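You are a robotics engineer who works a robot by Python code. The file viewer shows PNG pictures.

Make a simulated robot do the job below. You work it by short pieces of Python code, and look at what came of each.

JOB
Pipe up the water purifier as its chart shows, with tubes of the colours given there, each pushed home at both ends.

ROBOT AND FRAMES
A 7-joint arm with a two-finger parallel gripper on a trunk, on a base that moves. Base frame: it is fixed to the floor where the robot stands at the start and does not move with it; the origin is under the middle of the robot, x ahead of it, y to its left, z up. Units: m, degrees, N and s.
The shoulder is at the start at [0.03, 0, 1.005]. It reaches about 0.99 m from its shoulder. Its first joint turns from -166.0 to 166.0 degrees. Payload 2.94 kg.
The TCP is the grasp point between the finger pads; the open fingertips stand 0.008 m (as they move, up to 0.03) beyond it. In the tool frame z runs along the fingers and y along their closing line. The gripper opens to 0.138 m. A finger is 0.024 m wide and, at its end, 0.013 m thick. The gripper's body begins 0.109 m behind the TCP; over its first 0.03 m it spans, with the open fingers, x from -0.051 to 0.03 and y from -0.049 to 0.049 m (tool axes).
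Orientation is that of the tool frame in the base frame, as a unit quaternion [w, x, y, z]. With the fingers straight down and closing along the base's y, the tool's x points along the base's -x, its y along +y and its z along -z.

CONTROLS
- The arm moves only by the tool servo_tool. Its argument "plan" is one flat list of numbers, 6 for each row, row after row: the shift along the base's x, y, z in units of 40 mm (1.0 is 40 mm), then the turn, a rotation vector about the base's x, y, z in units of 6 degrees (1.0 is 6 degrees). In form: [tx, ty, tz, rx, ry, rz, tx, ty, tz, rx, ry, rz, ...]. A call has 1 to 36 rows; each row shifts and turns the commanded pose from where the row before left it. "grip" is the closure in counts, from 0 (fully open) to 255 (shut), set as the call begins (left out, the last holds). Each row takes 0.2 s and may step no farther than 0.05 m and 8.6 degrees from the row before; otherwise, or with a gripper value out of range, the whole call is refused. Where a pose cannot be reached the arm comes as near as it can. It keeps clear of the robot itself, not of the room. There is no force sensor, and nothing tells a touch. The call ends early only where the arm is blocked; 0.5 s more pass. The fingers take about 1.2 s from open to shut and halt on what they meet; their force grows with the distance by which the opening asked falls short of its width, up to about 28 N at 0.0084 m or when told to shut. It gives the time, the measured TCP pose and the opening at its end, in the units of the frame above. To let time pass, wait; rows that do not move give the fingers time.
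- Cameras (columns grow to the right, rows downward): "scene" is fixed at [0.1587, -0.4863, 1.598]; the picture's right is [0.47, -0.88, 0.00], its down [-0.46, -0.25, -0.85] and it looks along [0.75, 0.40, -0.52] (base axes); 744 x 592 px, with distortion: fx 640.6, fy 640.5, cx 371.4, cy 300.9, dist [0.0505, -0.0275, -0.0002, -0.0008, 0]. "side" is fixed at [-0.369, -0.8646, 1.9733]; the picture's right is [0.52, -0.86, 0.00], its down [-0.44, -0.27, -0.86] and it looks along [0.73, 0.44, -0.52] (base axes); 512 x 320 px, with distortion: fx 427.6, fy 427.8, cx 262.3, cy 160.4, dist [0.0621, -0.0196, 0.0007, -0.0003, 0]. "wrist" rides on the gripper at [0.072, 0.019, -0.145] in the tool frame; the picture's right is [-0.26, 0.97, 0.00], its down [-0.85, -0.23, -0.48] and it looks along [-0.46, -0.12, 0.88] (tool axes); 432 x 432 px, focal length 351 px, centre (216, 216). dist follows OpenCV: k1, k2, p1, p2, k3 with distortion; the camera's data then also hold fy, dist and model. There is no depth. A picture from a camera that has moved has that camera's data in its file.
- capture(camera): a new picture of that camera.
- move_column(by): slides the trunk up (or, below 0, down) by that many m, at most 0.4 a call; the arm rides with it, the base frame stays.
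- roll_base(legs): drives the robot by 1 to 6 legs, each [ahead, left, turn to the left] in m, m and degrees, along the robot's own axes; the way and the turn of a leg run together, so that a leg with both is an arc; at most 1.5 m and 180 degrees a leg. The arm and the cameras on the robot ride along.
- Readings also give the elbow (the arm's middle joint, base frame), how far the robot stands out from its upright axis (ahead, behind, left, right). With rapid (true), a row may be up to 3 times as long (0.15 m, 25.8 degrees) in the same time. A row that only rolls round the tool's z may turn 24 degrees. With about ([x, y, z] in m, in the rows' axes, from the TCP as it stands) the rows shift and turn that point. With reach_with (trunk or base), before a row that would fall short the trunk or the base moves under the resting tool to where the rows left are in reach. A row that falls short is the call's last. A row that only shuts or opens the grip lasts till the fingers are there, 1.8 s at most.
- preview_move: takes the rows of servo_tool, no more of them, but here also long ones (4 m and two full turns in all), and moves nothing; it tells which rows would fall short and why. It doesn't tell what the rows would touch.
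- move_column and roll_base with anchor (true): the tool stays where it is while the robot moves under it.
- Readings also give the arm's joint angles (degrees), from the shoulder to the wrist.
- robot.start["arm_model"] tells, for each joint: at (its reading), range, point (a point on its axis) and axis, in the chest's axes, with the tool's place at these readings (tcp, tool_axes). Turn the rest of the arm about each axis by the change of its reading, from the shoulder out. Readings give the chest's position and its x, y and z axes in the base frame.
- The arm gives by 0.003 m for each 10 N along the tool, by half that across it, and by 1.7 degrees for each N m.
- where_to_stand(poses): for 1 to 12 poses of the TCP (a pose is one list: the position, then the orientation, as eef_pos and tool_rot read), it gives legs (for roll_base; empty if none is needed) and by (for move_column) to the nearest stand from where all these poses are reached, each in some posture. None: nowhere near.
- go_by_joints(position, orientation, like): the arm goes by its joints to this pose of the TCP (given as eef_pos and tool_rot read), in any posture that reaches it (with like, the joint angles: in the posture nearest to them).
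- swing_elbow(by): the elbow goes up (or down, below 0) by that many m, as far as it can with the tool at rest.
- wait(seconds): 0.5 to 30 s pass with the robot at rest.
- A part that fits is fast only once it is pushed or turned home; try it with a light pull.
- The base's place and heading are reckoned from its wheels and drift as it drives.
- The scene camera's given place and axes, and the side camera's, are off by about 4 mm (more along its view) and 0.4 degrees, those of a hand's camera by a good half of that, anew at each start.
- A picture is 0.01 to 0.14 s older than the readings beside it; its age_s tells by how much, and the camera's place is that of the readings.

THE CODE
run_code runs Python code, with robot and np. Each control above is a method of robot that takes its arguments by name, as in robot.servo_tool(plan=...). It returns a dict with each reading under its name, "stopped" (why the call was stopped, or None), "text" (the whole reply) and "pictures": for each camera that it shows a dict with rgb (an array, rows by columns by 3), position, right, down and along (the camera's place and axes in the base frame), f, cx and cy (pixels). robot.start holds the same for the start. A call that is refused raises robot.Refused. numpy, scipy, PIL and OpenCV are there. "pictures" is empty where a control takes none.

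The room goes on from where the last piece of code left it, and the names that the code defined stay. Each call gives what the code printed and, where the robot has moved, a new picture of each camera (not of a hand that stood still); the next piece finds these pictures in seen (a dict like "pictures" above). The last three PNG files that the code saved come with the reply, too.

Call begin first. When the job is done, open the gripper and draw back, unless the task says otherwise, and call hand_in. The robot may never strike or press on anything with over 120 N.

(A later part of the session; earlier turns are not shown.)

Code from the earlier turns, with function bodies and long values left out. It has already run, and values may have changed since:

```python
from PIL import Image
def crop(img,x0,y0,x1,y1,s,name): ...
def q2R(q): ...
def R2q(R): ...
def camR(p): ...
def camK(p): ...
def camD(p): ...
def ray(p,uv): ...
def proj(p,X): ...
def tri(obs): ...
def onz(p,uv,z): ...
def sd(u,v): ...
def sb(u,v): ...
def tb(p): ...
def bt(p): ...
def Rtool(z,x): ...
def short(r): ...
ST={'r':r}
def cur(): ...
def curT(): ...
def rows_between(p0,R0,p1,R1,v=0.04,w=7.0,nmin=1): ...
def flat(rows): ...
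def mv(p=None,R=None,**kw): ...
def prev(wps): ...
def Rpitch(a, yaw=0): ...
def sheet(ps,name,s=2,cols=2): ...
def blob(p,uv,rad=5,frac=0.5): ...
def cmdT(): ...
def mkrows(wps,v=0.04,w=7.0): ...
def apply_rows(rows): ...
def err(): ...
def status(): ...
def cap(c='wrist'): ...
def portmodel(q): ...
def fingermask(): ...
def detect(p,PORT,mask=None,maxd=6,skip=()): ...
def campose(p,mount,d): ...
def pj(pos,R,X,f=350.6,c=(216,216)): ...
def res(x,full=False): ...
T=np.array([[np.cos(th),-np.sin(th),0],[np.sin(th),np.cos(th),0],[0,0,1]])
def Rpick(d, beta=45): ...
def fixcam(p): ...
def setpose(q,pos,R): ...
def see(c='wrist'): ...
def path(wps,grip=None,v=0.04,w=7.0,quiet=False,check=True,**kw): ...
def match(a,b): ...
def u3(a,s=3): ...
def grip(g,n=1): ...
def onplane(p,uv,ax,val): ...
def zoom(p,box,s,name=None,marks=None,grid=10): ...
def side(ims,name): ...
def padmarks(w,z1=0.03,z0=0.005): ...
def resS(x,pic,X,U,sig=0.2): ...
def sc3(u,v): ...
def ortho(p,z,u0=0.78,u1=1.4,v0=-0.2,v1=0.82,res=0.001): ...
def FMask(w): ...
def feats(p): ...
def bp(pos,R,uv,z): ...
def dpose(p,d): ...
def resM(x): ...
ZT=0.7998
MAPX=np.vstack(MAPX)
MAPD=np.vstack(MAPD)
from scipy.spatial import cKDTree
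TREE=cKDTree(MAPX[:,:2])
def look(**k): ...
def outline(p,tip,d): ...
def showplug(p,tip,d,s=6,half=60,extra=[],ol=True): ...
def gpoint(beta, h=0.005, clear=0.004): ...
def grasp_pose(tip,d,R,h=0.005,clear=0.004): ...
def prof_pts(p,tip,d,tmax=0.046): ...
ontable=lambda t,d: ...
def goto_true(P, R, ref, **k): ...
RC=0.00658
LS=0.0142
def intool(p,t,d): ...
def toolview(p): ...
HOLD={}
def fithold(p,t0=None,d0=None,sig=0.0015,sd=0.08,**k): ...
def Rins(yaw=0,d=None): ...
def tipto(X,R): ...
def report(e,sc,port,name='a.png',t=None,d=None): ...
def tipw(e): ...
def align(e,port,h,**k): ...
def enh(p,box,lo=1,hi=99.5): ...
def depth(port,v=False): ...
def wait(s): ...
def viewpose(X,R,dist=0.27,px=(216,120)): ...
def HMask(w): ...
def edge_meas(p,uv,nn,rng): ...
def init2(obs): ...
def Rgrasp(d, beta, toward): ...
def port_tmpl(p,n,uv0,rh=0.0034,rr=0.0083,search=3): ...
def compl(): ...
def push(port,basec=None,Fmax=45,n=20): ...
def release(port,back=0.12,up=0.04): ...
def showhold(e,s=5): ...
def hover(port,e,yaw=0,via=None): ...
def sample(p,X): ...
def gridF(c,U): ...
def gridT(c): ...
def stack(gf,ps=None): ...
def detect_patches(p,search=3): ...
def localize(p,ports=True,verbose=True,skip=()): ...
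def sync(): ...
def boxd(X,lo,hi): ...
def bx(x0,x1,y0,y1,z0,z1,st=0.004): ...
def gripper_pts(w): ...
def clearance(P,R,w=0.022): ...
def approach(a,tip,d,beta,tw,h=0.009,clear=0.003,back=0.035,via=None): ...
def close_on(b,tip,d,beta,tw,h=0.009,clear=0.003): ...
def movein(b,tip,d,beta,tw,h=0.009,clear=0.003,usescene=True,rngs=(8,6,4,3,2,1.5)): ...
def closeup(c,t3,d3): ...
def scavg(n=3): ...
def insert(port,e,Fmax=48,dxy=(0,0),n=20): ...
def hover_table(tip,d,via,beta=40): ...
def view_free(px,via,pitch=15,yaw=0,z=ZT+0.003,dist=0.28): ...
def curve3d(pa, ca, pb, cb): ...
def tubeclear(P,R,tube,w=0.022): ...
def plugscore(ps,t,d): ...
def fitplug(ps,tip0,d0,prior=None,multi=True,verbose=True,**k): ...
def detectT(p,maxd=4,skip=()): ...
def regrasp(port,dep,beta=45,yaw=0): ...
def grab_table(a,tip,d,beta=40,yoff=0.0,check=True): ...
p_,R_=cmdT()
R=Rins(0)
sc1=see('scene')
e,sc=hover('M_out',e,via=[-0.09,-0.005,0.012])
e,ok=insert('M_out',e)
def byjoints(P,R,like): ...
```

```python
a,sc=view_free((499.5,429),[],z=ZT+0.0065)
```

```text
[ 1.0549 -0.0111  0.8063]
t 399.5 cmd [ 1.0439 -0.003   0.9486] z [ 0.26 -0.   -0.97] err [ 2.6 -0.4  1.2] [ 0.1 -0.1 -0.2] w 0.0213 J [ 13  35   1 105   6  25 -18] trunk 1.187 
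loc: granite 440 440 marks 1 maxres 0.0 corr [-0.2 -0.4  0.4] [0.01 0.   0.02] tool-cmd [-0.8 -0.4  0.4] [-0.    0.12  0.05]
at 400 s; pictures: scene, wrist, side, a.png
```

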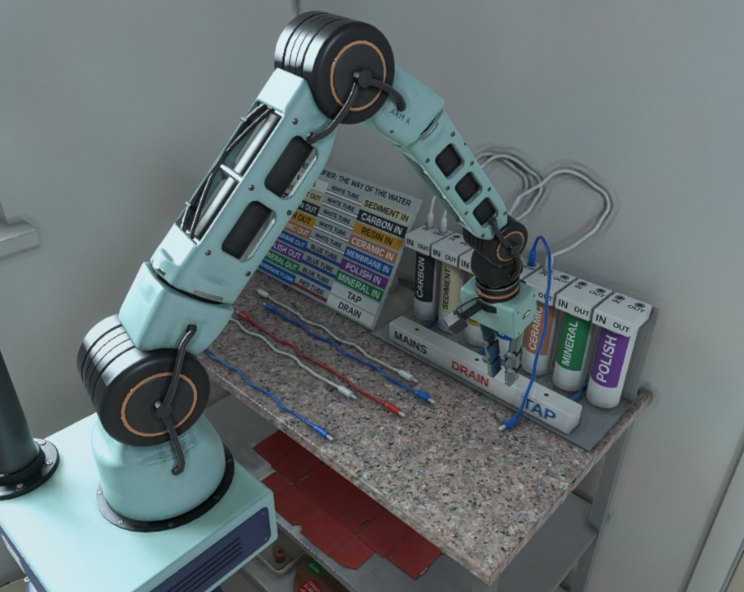

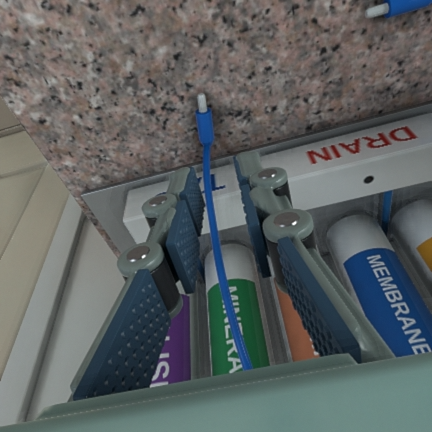

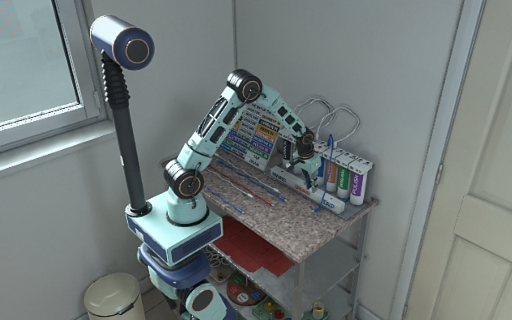

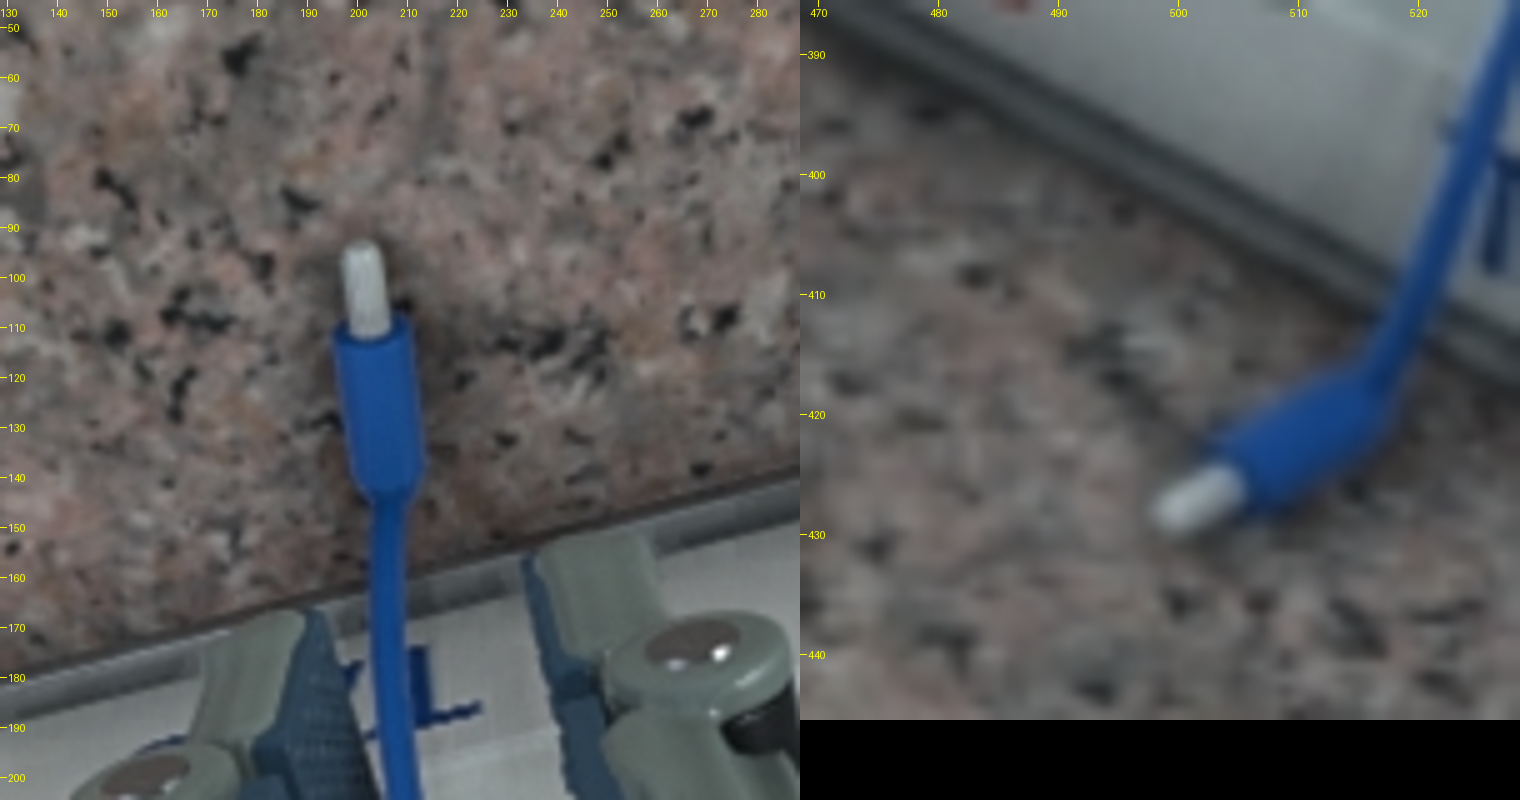

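```python
tip,d=init2([(a,(200.3,93),(206,144)),(sc,(499,429),(517,418))])
tip,d=fitplug([a,sc],tip,d)
side([showplug(a,tip,d,6,50),showplug(sc,tip,d,12,25)],'a.png')
for beta in (76,80,84):
    R=Rgrasp(d,beta,[0,0,-1]); P,g,dt=grasp_pose(tip,d,R,h=0.0058,clear=0.002); print(beta,R[:,2].round(2),clearance(P,R))
```

```text
init [ 1.0537 -0.0103  0.8064] [-0.98  0.18 -0.03] [array([-0.2,  0.6]), array([-0.3,  0.1])]
plug tip [ 1.0555 -0.0103  0.8061] d [-0.987  0.16  -0.003] score 84/120
76 [-0.24  0.04 -0.97] {'finger': ('table', 0.7), 'knuckle': ('bar', 11.4), 'body': ('heads', -0.8), 'cam': ('heads', 116.6)}
80 [-0.17  0.03 -0.99] {'finger': ('table', 0.7), 'knuckle': ('bar', 14.2), 'body': ('heads', 12.8), 'cam': ('heads', 131.2)}
84 [-0.1   0.02 -0.99] {'finger': ('table', 0.7), 'knuckle': ('bar', 16.9), 'body': ('heads', 27.0), 'cam': ('bar', 138.1)}
at 400 s; pictures: a.png
```

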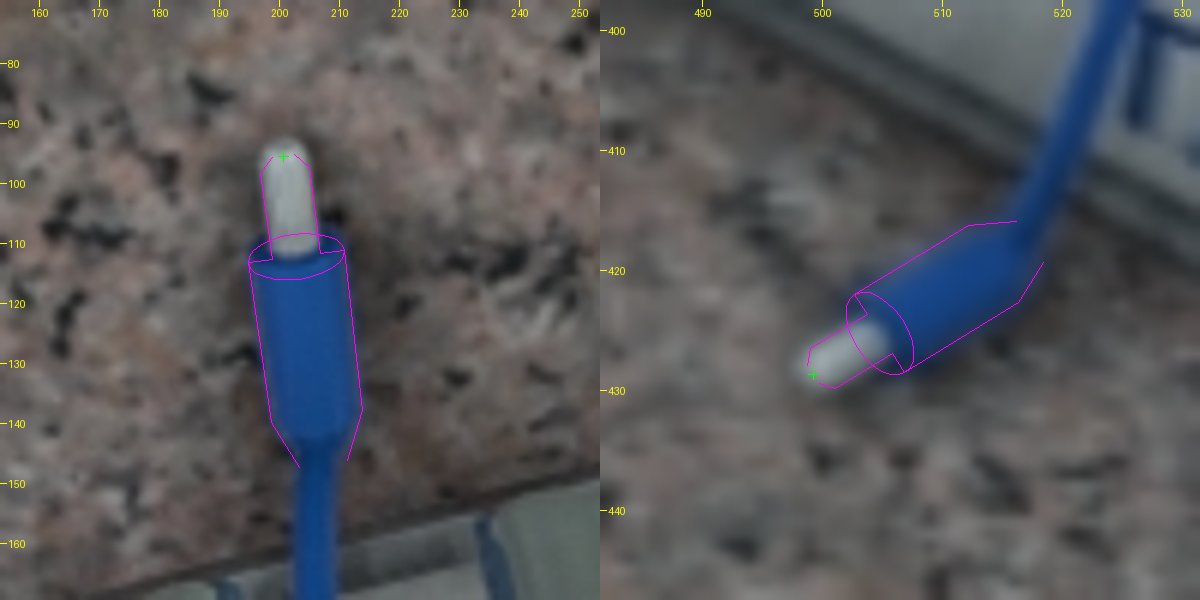

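```python
_pp=prof_pts
def prof_pts(p,tip,d,tmax=0.046):
    P,Q=_pp(p,tip,d,tmax)
    v=tip-0.02*d-p['position']; n=np.cross(d,v); n/=np.linalg.norm(n); m=np.cross(n,d); ca=(v@d)/np.linalg.norm(v); sa=np.sqrt(1-ca*ca); sg=-1 if ca>0 else 1
    if ca<0.05:
        for k,a_ in enumerate(np.radians([-68,-57,-46,46,57,68,-40])):
            e=np.sin(a_)*n+sg*np.cos(a_)*m; c=tip-LS*d+RC*e; P[-10+k]=c; Q[-10+k]=c+0.001*(d+np.tan(a_)*abs(ca)*sa*n)
    for k,a_ in enumerate(np.radians([-25,0,25])):
        e=np.sin(a_)*n+sg*np.cos(a_)*m; c=tip+0.0020*e; P[-3+k]=c; Q[-3+k]=c+0.001*d
    return P,Q
tip,d=fitplug([a,sc],tip+0.001*d,d)
gp=dict(beta=83,tw=[0,0,-1],h=0.0058,clear=0.002)
b,tip2,d2=approach(a,tip,d,back=0.025,**gp); Image.open('a.png').save('b.png')
tip2[2]=max(tip2[2],ZT+0.0063)
c,t3,d3=movein(b,tip2,d2,**gp)
```

```text
plug tip [ 1.0554 -0.0103  0.8062] d [-0.987  0.159  0.007] score 81/120
{'finger': ('table', 0.4), 'knuckle': ('bar', 16.0), 'body': ('heads', 21.5), 'cam': ('bar', 136.8)}
t 401.2 cmd [ 1.0908 -0.0154  0.8549] z [-0.12  0.02 -0.99] err [-2.5  0.1 -0.7] [-0.1  0.1  0.2] w 0.0213 J [ 8 64 -5 65  5 59 -5] trunk 1.187 
loc: granite 355 352 marks 0 maxres 0 corr [ 0.4 -0.2  0.8] [ 0.05  0.04 -0.04] tool-cmd [-1.5 -0.6  0. ] [-0.08  0.09  0.18]
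plug tip [ 1.0544 -0.01    0.8069] d [-0.985  0.164  0.05 ] score 79/120
in tool (array([0.029 , 0.0005, 0.0521]), array([0.9969, 0.0079, 0.0777])) moved mm [-1.   0.2  0.7]
{'finger': ('table', -0.7), 'knuckle': ('bar', 14.2), 'body': ('heads', 13.7), 'cam': ('heads', 132.0)}
t 402.4 cmd [ 1.0884 -0.0143  0.8297] z [-0.17  0.03 -0.99] err [-2.  -0.2  1.7] [-0.2  0.2  0.1] w 0.0213 J [ 8 68 -5 60  5 62 -4] trunk 1.187 
loc: granite 324 316 marks 0 maxres 0 corr [ 0.7 -0.9  0.4] [-0.01 -0.02  0.05] tool-cmd [-1.1 -0.8  1.6] [-0.21  0.17  0.18]
plug tip [ 1.0542 -0.01    0.8065] d [-0.987  0.157  0.013] score 76/120
in tool [ 0.0287 -0.0004  0.0302] [ 0.987 -0.007  0.159] planned [0.0284 0.     0.0281] [0.993 0.    0.122] moved mm [-0.2 -0.  -0.4]
at 402 s; pictures: scene, wrist, side, b.png, a.png
```

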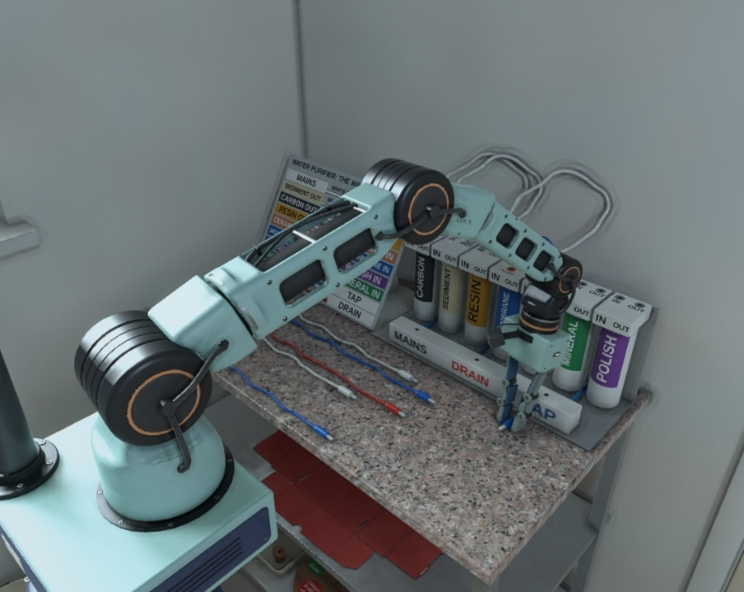

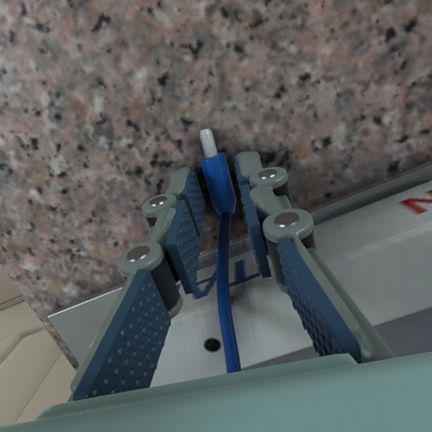

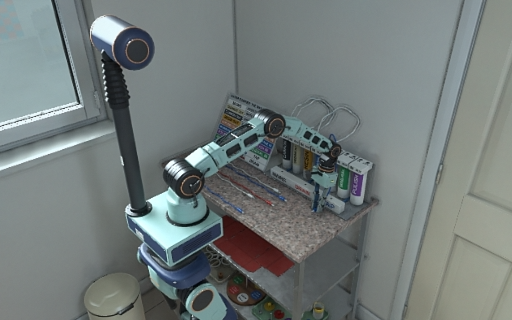

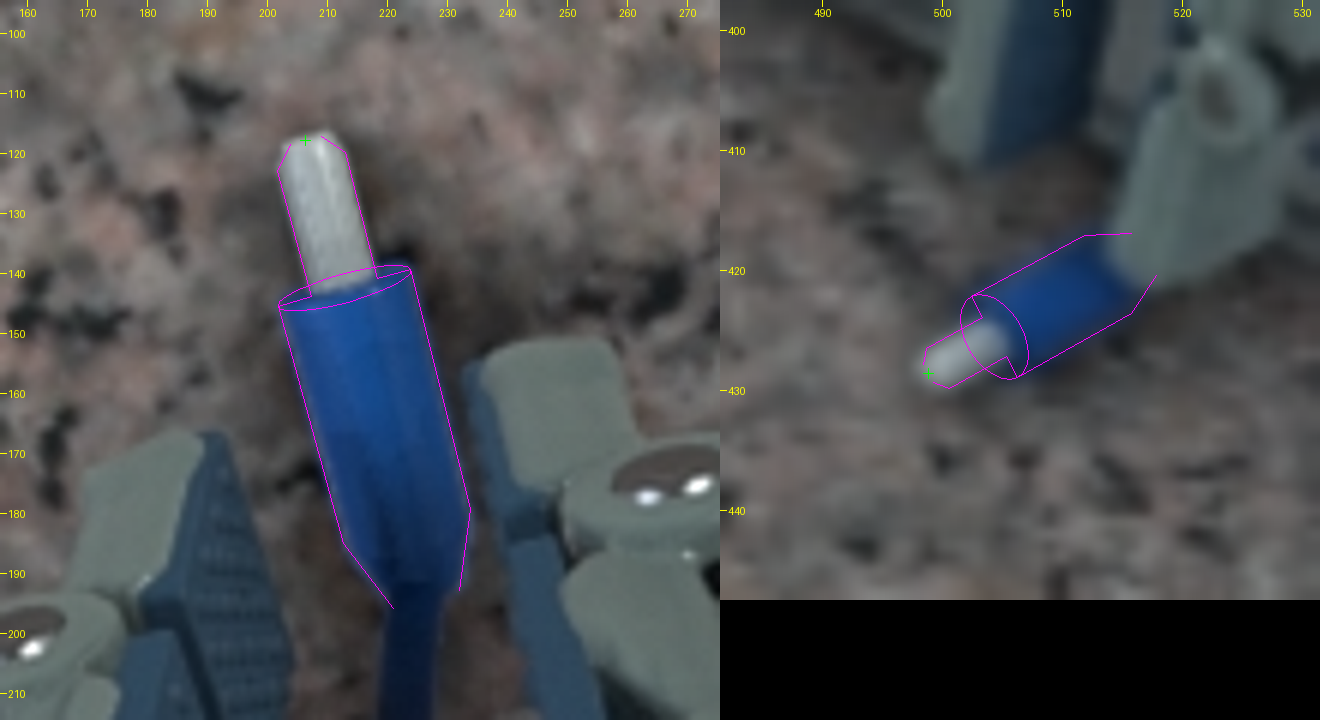

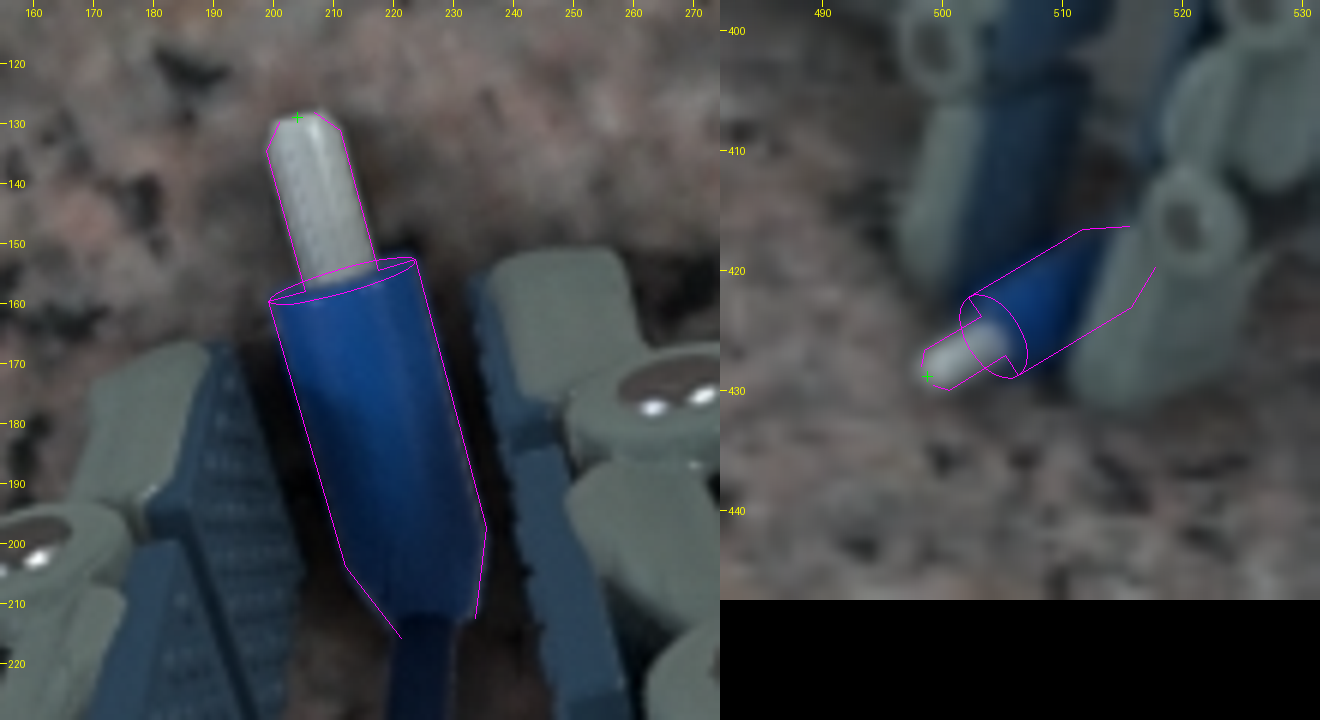

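```python
mv(cmdT()[0]+[0,0,0.0018],None,v=0.002); c=look(); t3,d3=fitplug([c],t3,d3,ontable); print(intool(c,t3,d3))
c2=closeup(c,t3,d3)
sync(); p_,R_=cmdT()
path([(p_+[-0.006,0,0.02],None,0.007)]); e1=see()
R=Rins(0)
path([(p_+[-0.02,0,0.06],None,0.02),(tipto([1.09,-0.04,0.98],R),R,0.02),(tipto([1.15,-0.07,1.045],R),R,0.02)],w=5)
e=look(); sc=see('scene')
side([showhold(e1),showhold(e),zoom(sc,(440,130,700,400),2,grid=20)],'a.png')
```

```text
t 402.7 cmd [ 1.0884 -0.0143  0.8315] z [-0.17  0.03 -0.99] err [-2.  -0.2 -0. ] [-0.2  0.2  0.1] w 0.0213 J [ 8 68 -5 60  5 62 -4] trunk 1.187 
loc: granite 322 317 marks 0 maxres 0 corr [ 0.7 -0.9  0.4] [-0.    0.    0.04] tool-cmd [-1.1 -0.8 -0.2] [-0.2   0.18  0.16]
plug tip [ 1.0541 -0.01    0.8065] d [-0.988  0.157  0.002] score 46/60
(array([ 0.0287, -0.0004,  0.0303]), array([ 0.9853, -0.0079,  0.1704]))
grip 255 w 0.0124 
plug tip [ 1.0542 -0.0103  0.8072] d [-0.989  0.146  0.029] score 31/60
[ 0.0285 -0.0006  0.0305] [ 0.9895 -0.0188  0.1432]
t 404.5 cmd [ 1.0796 -0.0152  0.8511] z [-0.17  0.03 -0.98] err [ 1.  -0.4  1. ] [-0.1 -0.1  0. ] w 0.0124 J [ 8 65 -5 63  5 62 -4] trunk 1.187 
t 411.0 cmd [ 1.1239 -0.07    1.0776] z [ 0.99  0.   -0.14] err [-0.7  1.3 -1.5] [-0.2 -0.   0.2] w 0.0124 J [ 60  49  40 123 -28 -54 -18] trunk 1.187 
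loc: granite 0 0 marks 4 maxres 0.1 corr [ 0.4 -0.4  0.3] [ 0.02 -0.03 -0.03] tool-cmd [ 0.2  1.6 -0.5] [-0.21 -0.03  0.12]
at 411 s; pictures: scene, wrist, side, b.png, a.png
```

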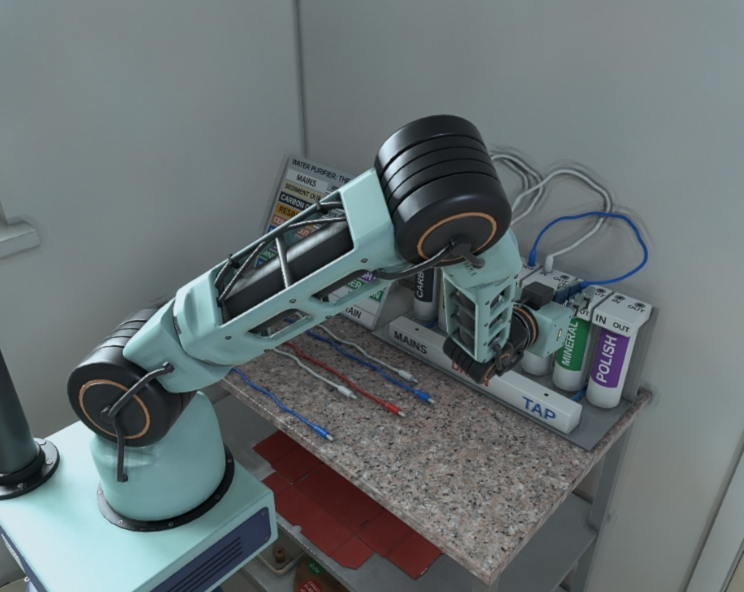

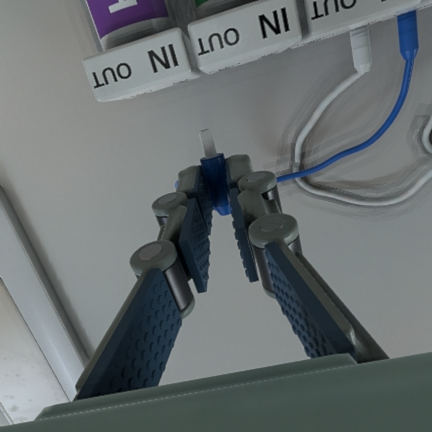

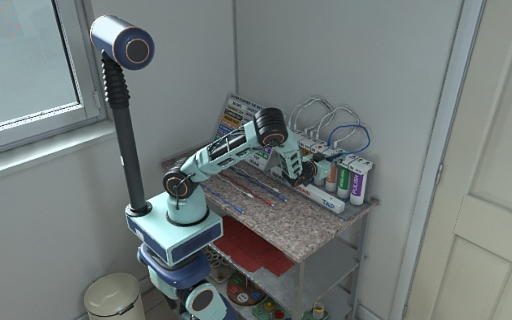

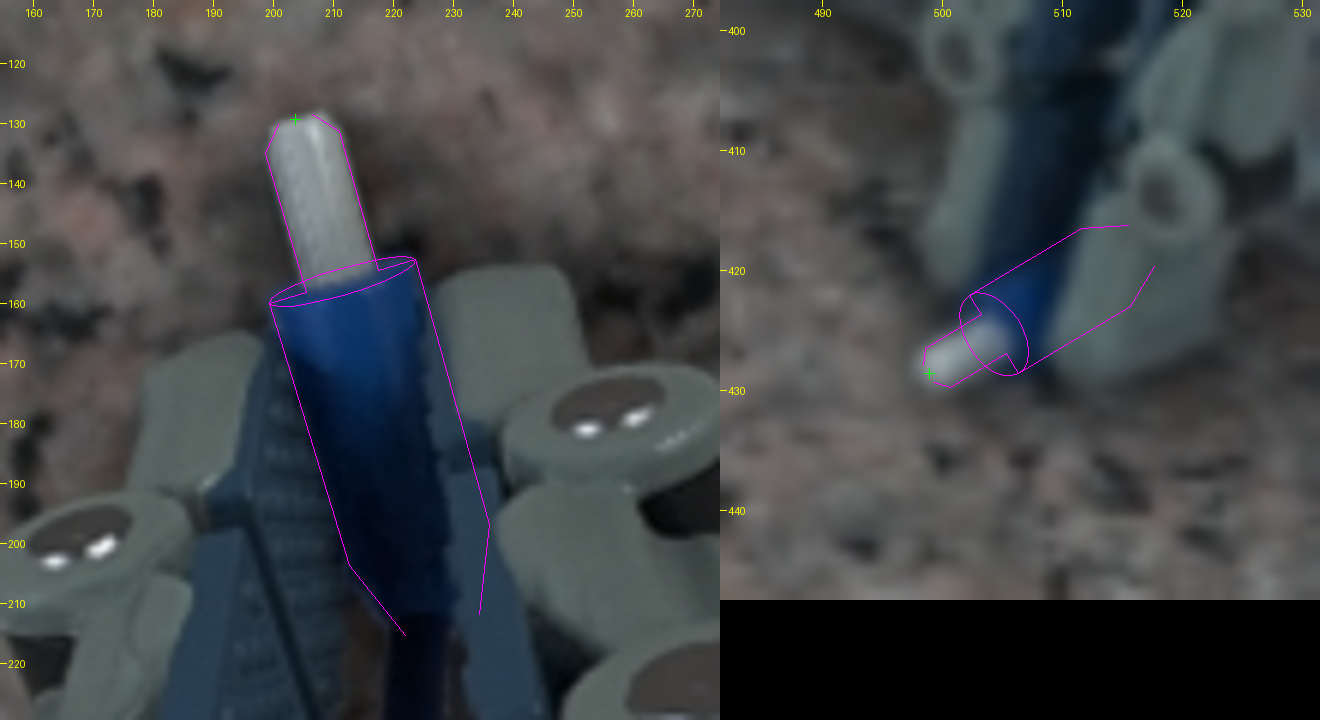

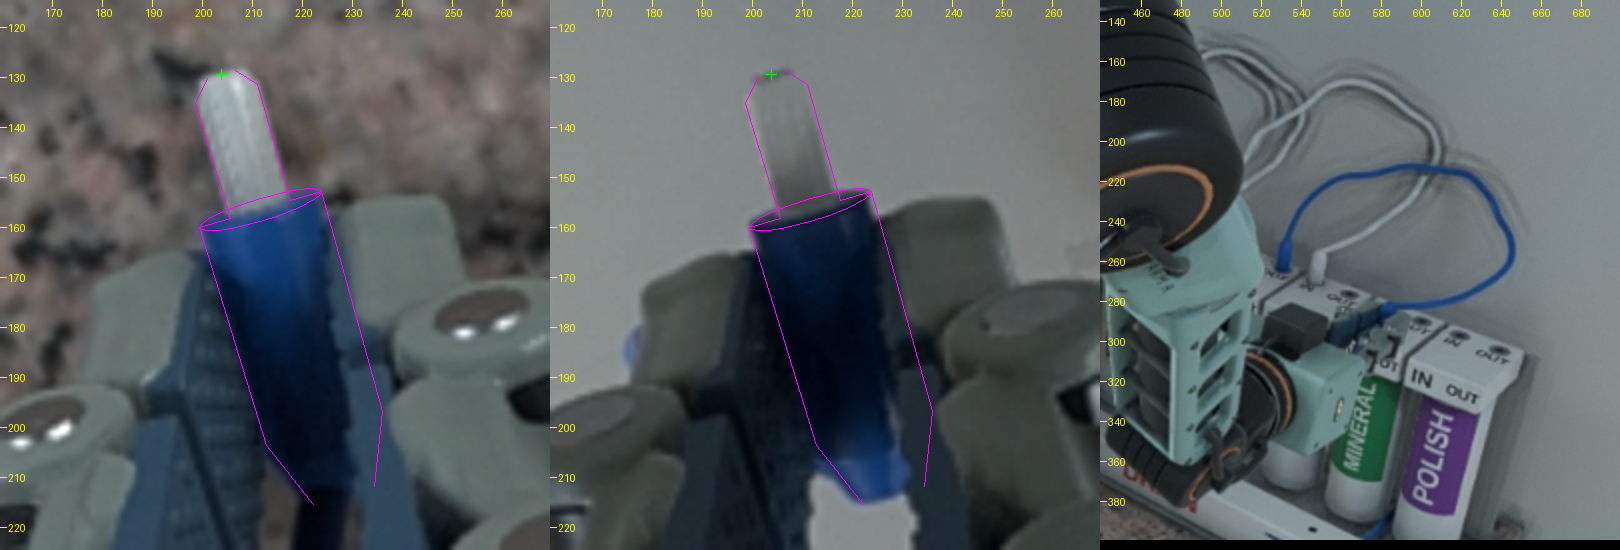

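```python
HOLD['t']=np.array([0.0287,-0.0006,0.0304]); HOLD['d']=np.array([0.986,0,0.167])
e,sc=hover('P_in',e,via=[-0.05,0,0.025]); Image.open('a.png').save('b.png')
e,ok=insert('P_in',e,Fmax=26)
```

```text
t 413.6 cmd [ 1.2443 -0.0873  1.0608] z [ 0.99 -0.   -0.17] err [ 0.7  2.7 -1.7] [-0.3 -0.3  0.5] w 0.0124 J [ 49  59  38  98 -28 -41 -16] trunk 1.185 
loc: granite 0 0 marks 2 maxres 0.0 corr [-0.3 -0.8  0.4] [ 0.05 -0.01 -0.03] tool-cmd [-0.4  1.7 -0.7] [-0.19 -0.34  0.47]
tip-port mm [-0.4  0.2 11.9] d [ 0.006 -0.003 -1.   ]
hover [0.9 0.2 3.7] marks {'fO5': 0.0, 'fI6': 0.2, 'fO6': 0.1}
hover [ 0.1 -0.4  2.5]
 3.0(-0.8,0.1) F3; 4.9(-0.8,0.1) F10; 7.7(-0.9,0.1) F9; 8.3(-0.9,0.0) F22; 8.6(-0.8,0.0) F24; 8.6(-0.8,0.0) F26; 8.6(-0.8,-0.0) F26;stall
at 421 s; pictures: scene, wrist, side, b.png, a.png
```

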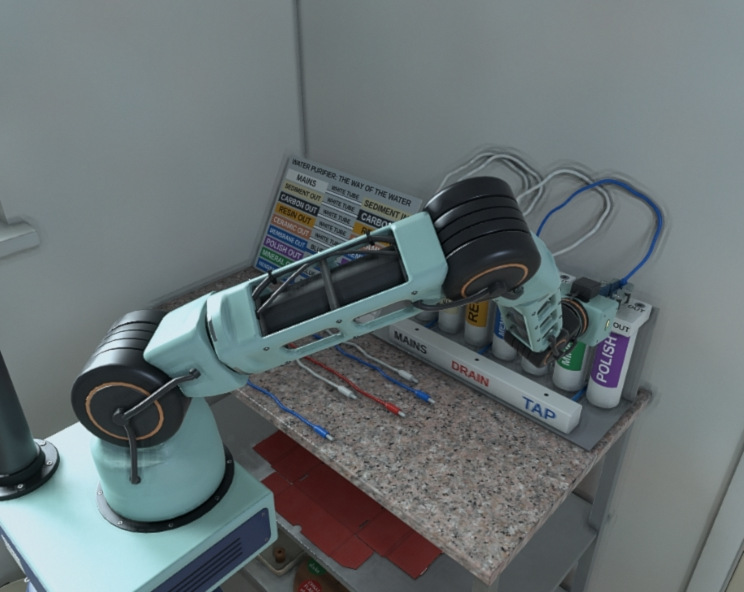

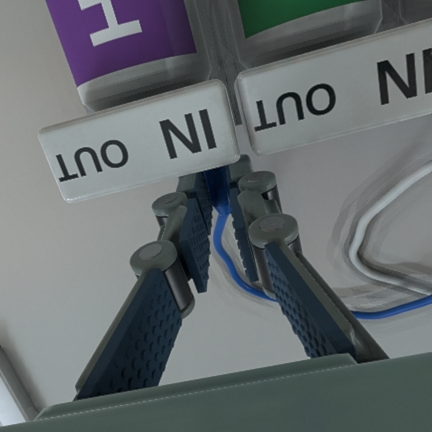

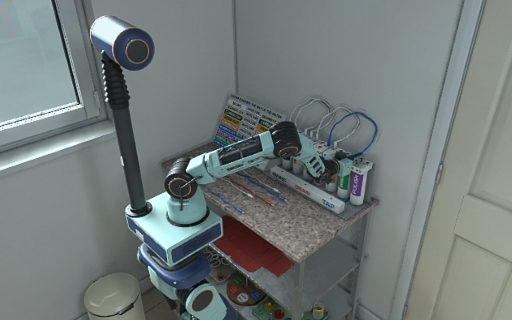

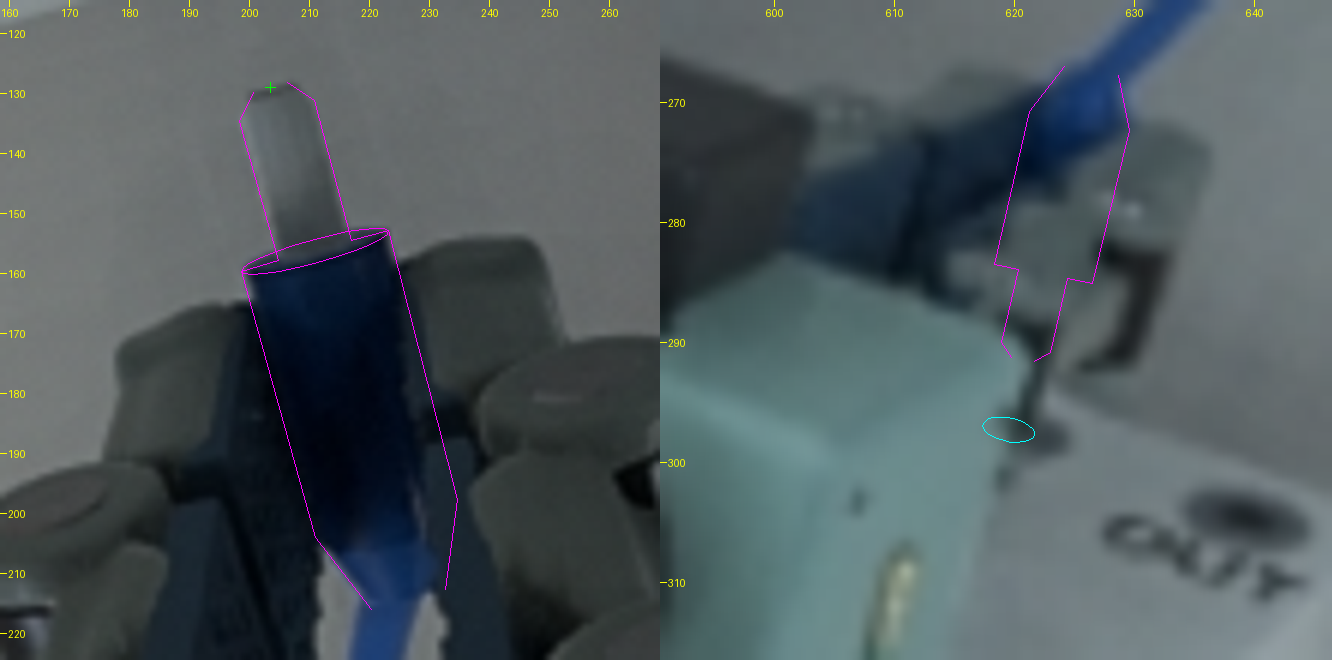

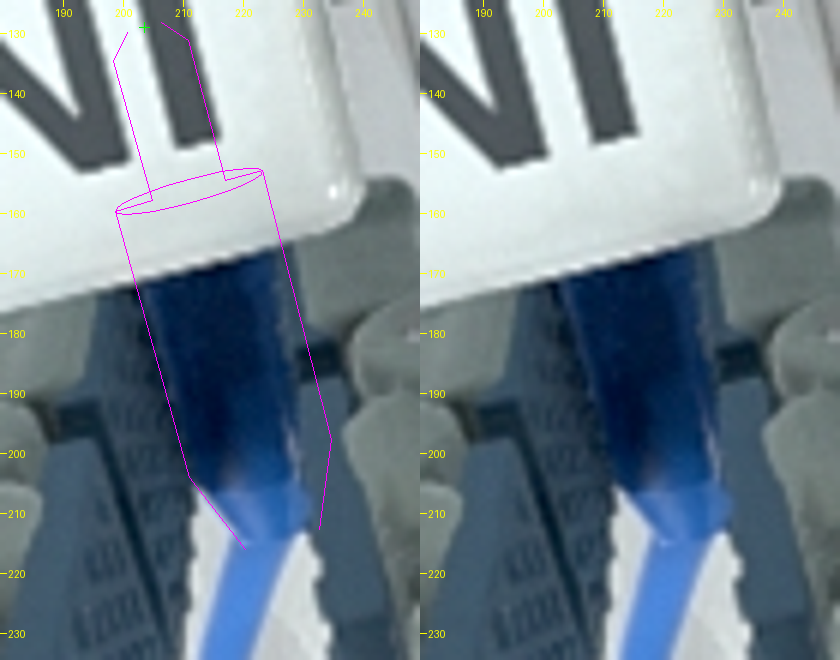

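```python
regrasp('P_in',0.0084)
e,ok=push('P_in',None,Fmax=48); print(ok)
```

```text
grip 216 w 0.0216 
t 425.7 cmd [ 1.249  -0.0873  1.0535] z [ 0.71 -0.01 -0.71] err [-0.4  2.9 -1. ] [ 0.3 -0.1  0.4] w 0.0216 J [ 35  48  27  80 -14  13 -11] trunk 1.185 
loc: granite 0 0 marks 10 maxres 0.4 corr [ 0.2 -0.3  0.4] [-0.02  0.   -0.  ] tool-cmd [0.2 2.3 0.1] [ 0.21 -0.09  0.27]
plug tip [ 1.2697 -0.0865  1.0062] d [-0.004  0.001 -1.   ] score 23/60
standing plug [ 0.1 -0.1 -8.7]
grip 255 w 0.0123 
 8.4(0.0,0.0) F-0; 8.4(0.0,-0.0) F12; 8.5(0.1,-0.2) F25; 9.2(0.0,-0.2) F34; 9.6(0.1,-0.3) F39; 12.8(-0.1,-0.3) F32; 13.7(0.1,-0.4) F34; 13.7(0.1,-0.4) F41;
pull test: depth 13.7 -> 13.6, F~-8
True
at 436 s; pictures: scene, wrist, side, b.png, a.png
```

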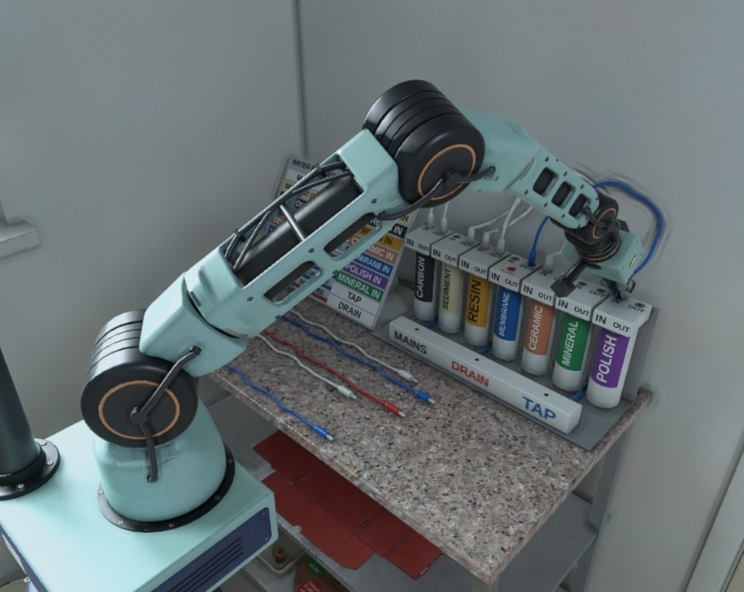

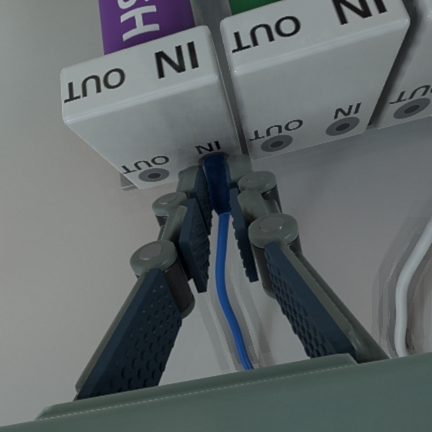

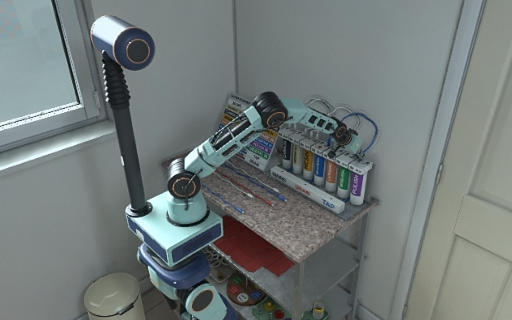

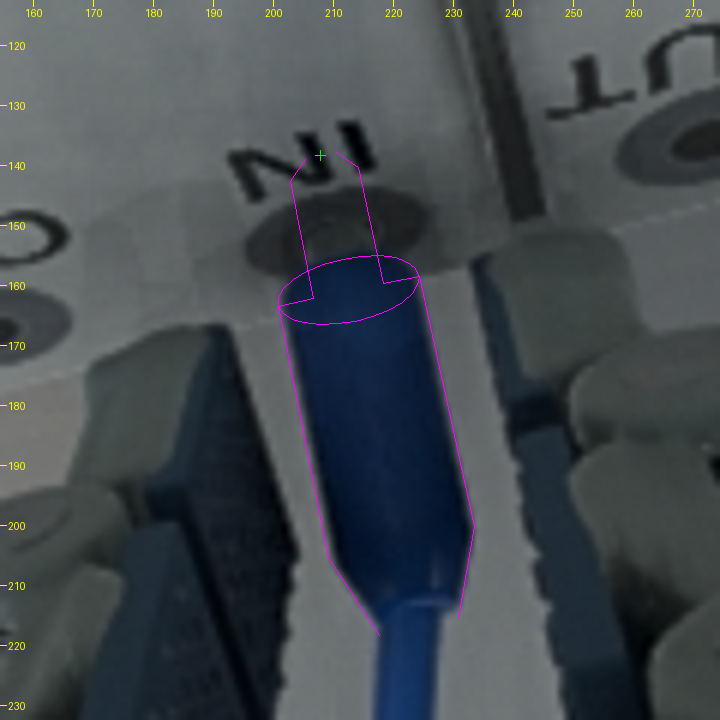

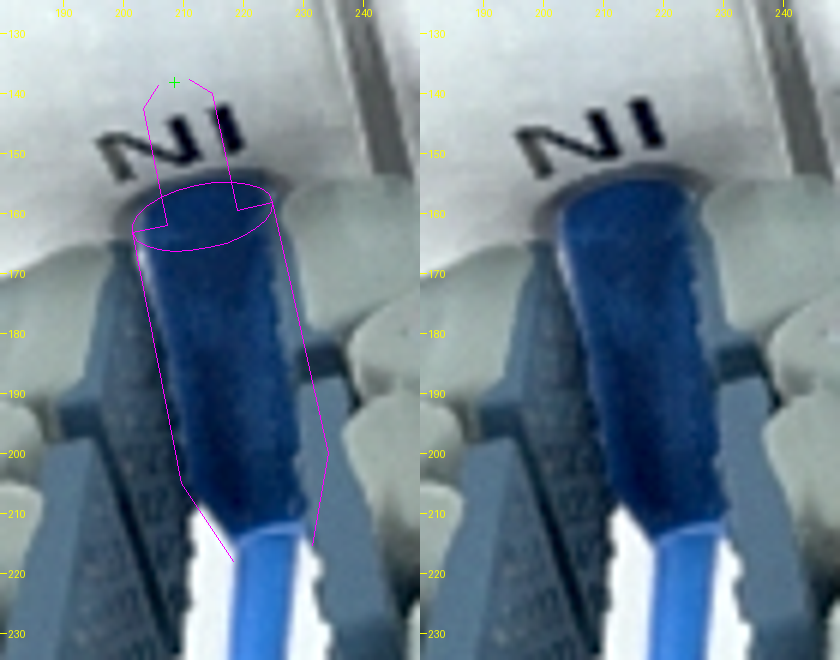

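```python
release('P_in'); sync()
def addmap(p):
    global MAPX,MAPD,TREE
    uv,ds,X=feats(p); MAPX=np.vstack([MAPX,X]); MAPD=np.vstack([MAPD,ds]); TREE=cKDTree(MAPX[:,:2])
R=Rpick([0,1,0],40)
path([([1.02,0.05,1.06],Rpitch(20,0)),([0.98,0.25,1.0],Rpitch(0,-80)),([0.96,0.4,0.92],R)]); sync()
for V in (0.4,0.48,0.56,0.63):
    if V>0.4: mv([0.96,V,0.92],R)
    m=look(ports=False); addmap(m)
a,tip,d=hover_table([1.0595,0.688],[0,1],[])
```

```text
grip 216 w 0.0213 
t 439.9 cmd [ 1.129  -0.0861  1.0882] z [ 0.71 -0.01 -0.71] err [0.4 2.8 1.8] [-0.1 -0.3  0.3] w 0.0213 J [ 53  32  38 106 -12   6 -14] trunk 1.185 
t 445.4 cmd [0.96 0.4  0.92] z [-0.    0.77 -0.64] err [-1.1 -0.1 -2.6] [ 0.4 -0.   0.3] w 0.0213 J [ 24  62  46 107  31  22  62] trunk 1.186 
loc: granite 238 224 marks 0 maxres 0 corr [ 2.1 -2.6  0.7] [ 0.06 -0.07 -0.11] tool-cmd [ 2.4 -2.3  0.5] [ 0.08 -0.06 -0.15]
t 446.4 cmd [0.96 0.48 0.92] z [-0.    0.77 -0.64] err [ 1.  -1.4  0.7] [-0.4 -0.  -0.3] w 0.0213 J [ 13  62  45 102  34  18  67] trunk 1.186 
loc: granite 611 593 marks 0 maxres 0 corr [ 0.6 -1.4  0.2] [ 0.18 -0.08  0.05] tool-cmd [ 1.7 -2.5  0.7] [-0.23 -0.04 -0.3 ]
t 447.3 cmd [0.96 0.56 0.92] z [-0.    0.77 -0.64] err [-0.7 -1.8  1.2] [-0.4 -0.  -0.3] w 0.0213 J [ 1 64 43 95 36 16 72] trunk 1.186 
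loc: granite 663 648 marks 0 maxres 0 corr [ 1.1 -2.  -0. ] [ 0.3  -0.08 -0.  ] tool-cmd [ 0.8 -3.2  1.3] [-0.12 -0.09 -0.32]
t 448.2 cmd [0.96 0.63 0.92] z [-0.    0.77 -0.64] err [-0.9 -0.5  1.4] [-0.4  0.1 -0.2] w 0.0213 J [-10  65  39  86  38  17  78] trunk 1.186 
loc: granite 556 534 marks 0 maxres 0 corr [ 0.4 -1.6  0.2] [ 0.2  -0.09 -0.02] tool-cmd [-0.2 -2.1  1.2] [-0.18  0.   -0.2 ]
{'finger': ('table', 1.5), 'knuckle': ('table', 18.0), 'body': ('chart', 44.3), 'cam': ('chart', 98.5)}
t 449.9 cmd [1.0595 0.6399 0.8691] z [-0.    0.77 -0.64] err [ 0.6 -0.2  1.4] [-0.2 -0.2 -0.4] w 0.0213 J [-19  79  28  53  34  34  84] trunk 1.186 
loc: granite 439 412 marks 0 maxres 0 corr [ 1.6 -1.7  0.5] [ 0.1  -0.04  0.03] tool-cmd [ 2.  -1.6  0.5] [0.05 0.03 0.08]
plug tip [1.0604 0.6874 0.8064] d [0.013 1.    0.001] score 40/60
at 450 s; pictures: scene, wrist, side, a.png
```

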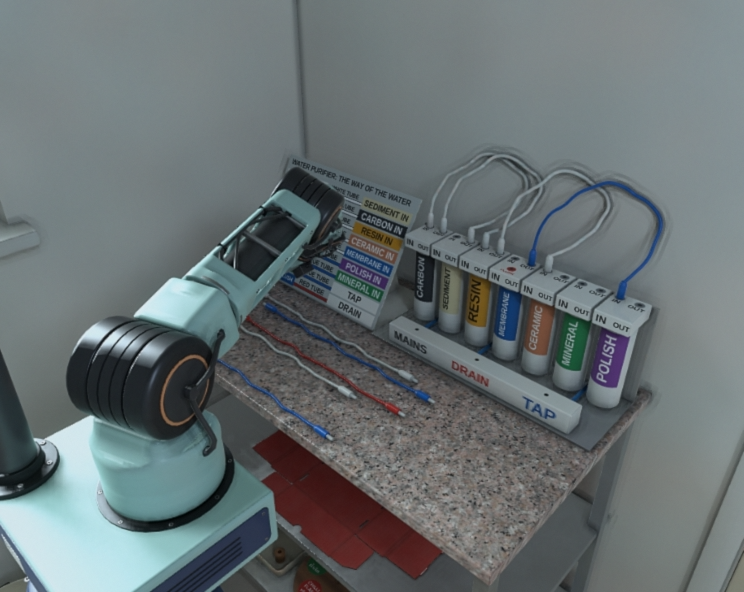

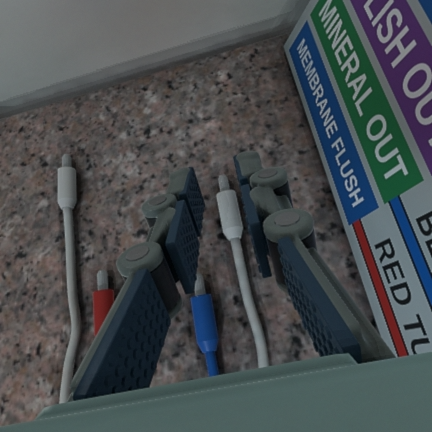

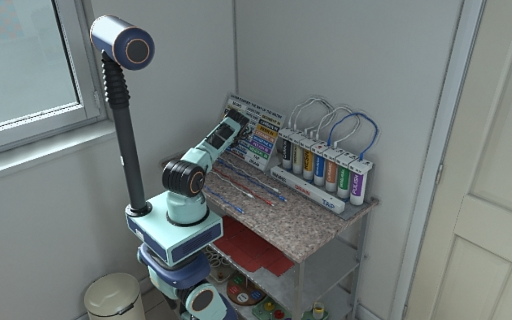

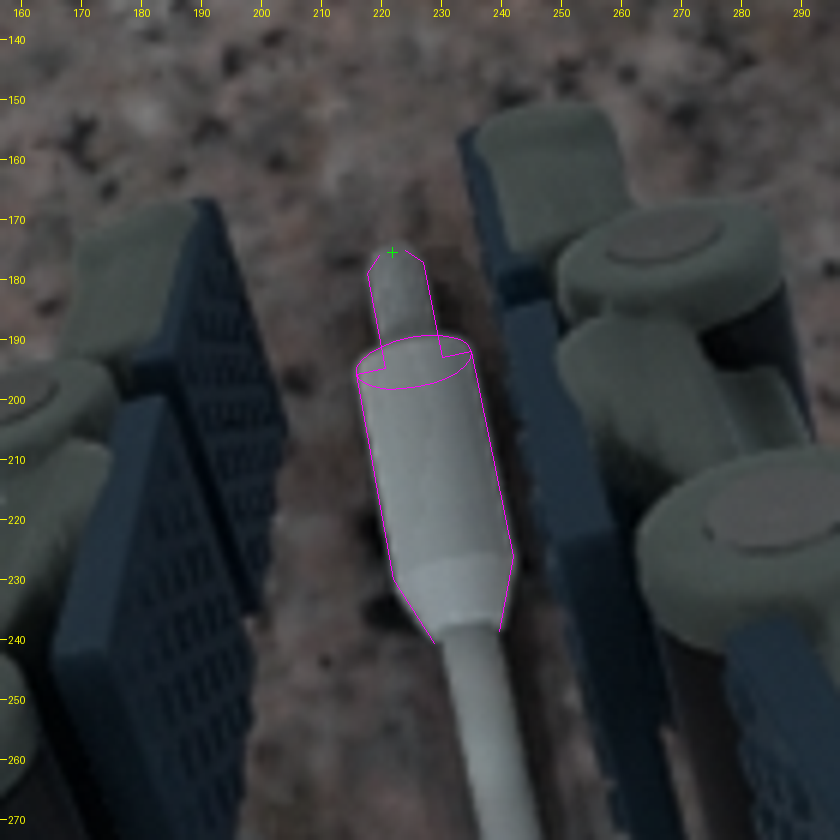

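```python
c,c2,t3,d3=grab_table(a,tip,d)
sync(); p_,R_=cmdT()
path([(p_+[0,0,0.02],None,0.01),(tipto([1.04,0.65,0.95],R_),None),(tipto([1.02,0.54,1.12],R_),None),(tipto([1.0,0.38,1.28],R_),None)],v=0.02); e1=see()
path([(tipto([0.92,0.18,1.28],R_),None)],v=0.014); wait(1.5); e2=see()
side([showhold(c2),showhold(e1),showhold(e2)],'a.png')
```

```text
plug tip [1.0603 0.6876 0.8064] d [0.011 1.    0.002] score 39/60
loc: granite 358 348 marks 0 maxres 0 corr [ 1.8 -2.8  1.2] [ 0.21 -0.06 -0.04] tool-cmd [ 2.2 -1.9  0.9] [ 0.12  0.25 -0.18]
plug tip [1.0602 0.6876 0.8066] d [0.006 1.    0.007] score 52/60
(array([ 0.0139, -0.0009,  0.0511]), array([ 0.6499, -0.0081,  0.76  ])) corner mm 1.2
grip 255 w 0.0136 
plug tip [1.0598 0.6878 0.8065] d [0.009 1.    0.005] score 35/60
[ 0.0141 -0.0009  0.051 ] [ 0.6456 -0.0048  0.7637]
t 459.8 cmd [1.0001 0.3318 1.302 ] z [ 0.01  0.77 -0.64] err [ 1.7 -2.2  1.5] [0. 0. 0.] w 0.0136 J [22 21 33 83 40 74 89] trunk 1.186 
t 463.6 cmd [0.9201 0.1318 1.302 ] z [ 0.01  0.77 -0.64] err [ 0.7 -1.4  0.3] [-0.2  0.1  0.4] w 0.0136 J [42 12 23 93 42 94 67] trunk 1.186
at 465 s; pictures: scene, wrist, side, a.png
```

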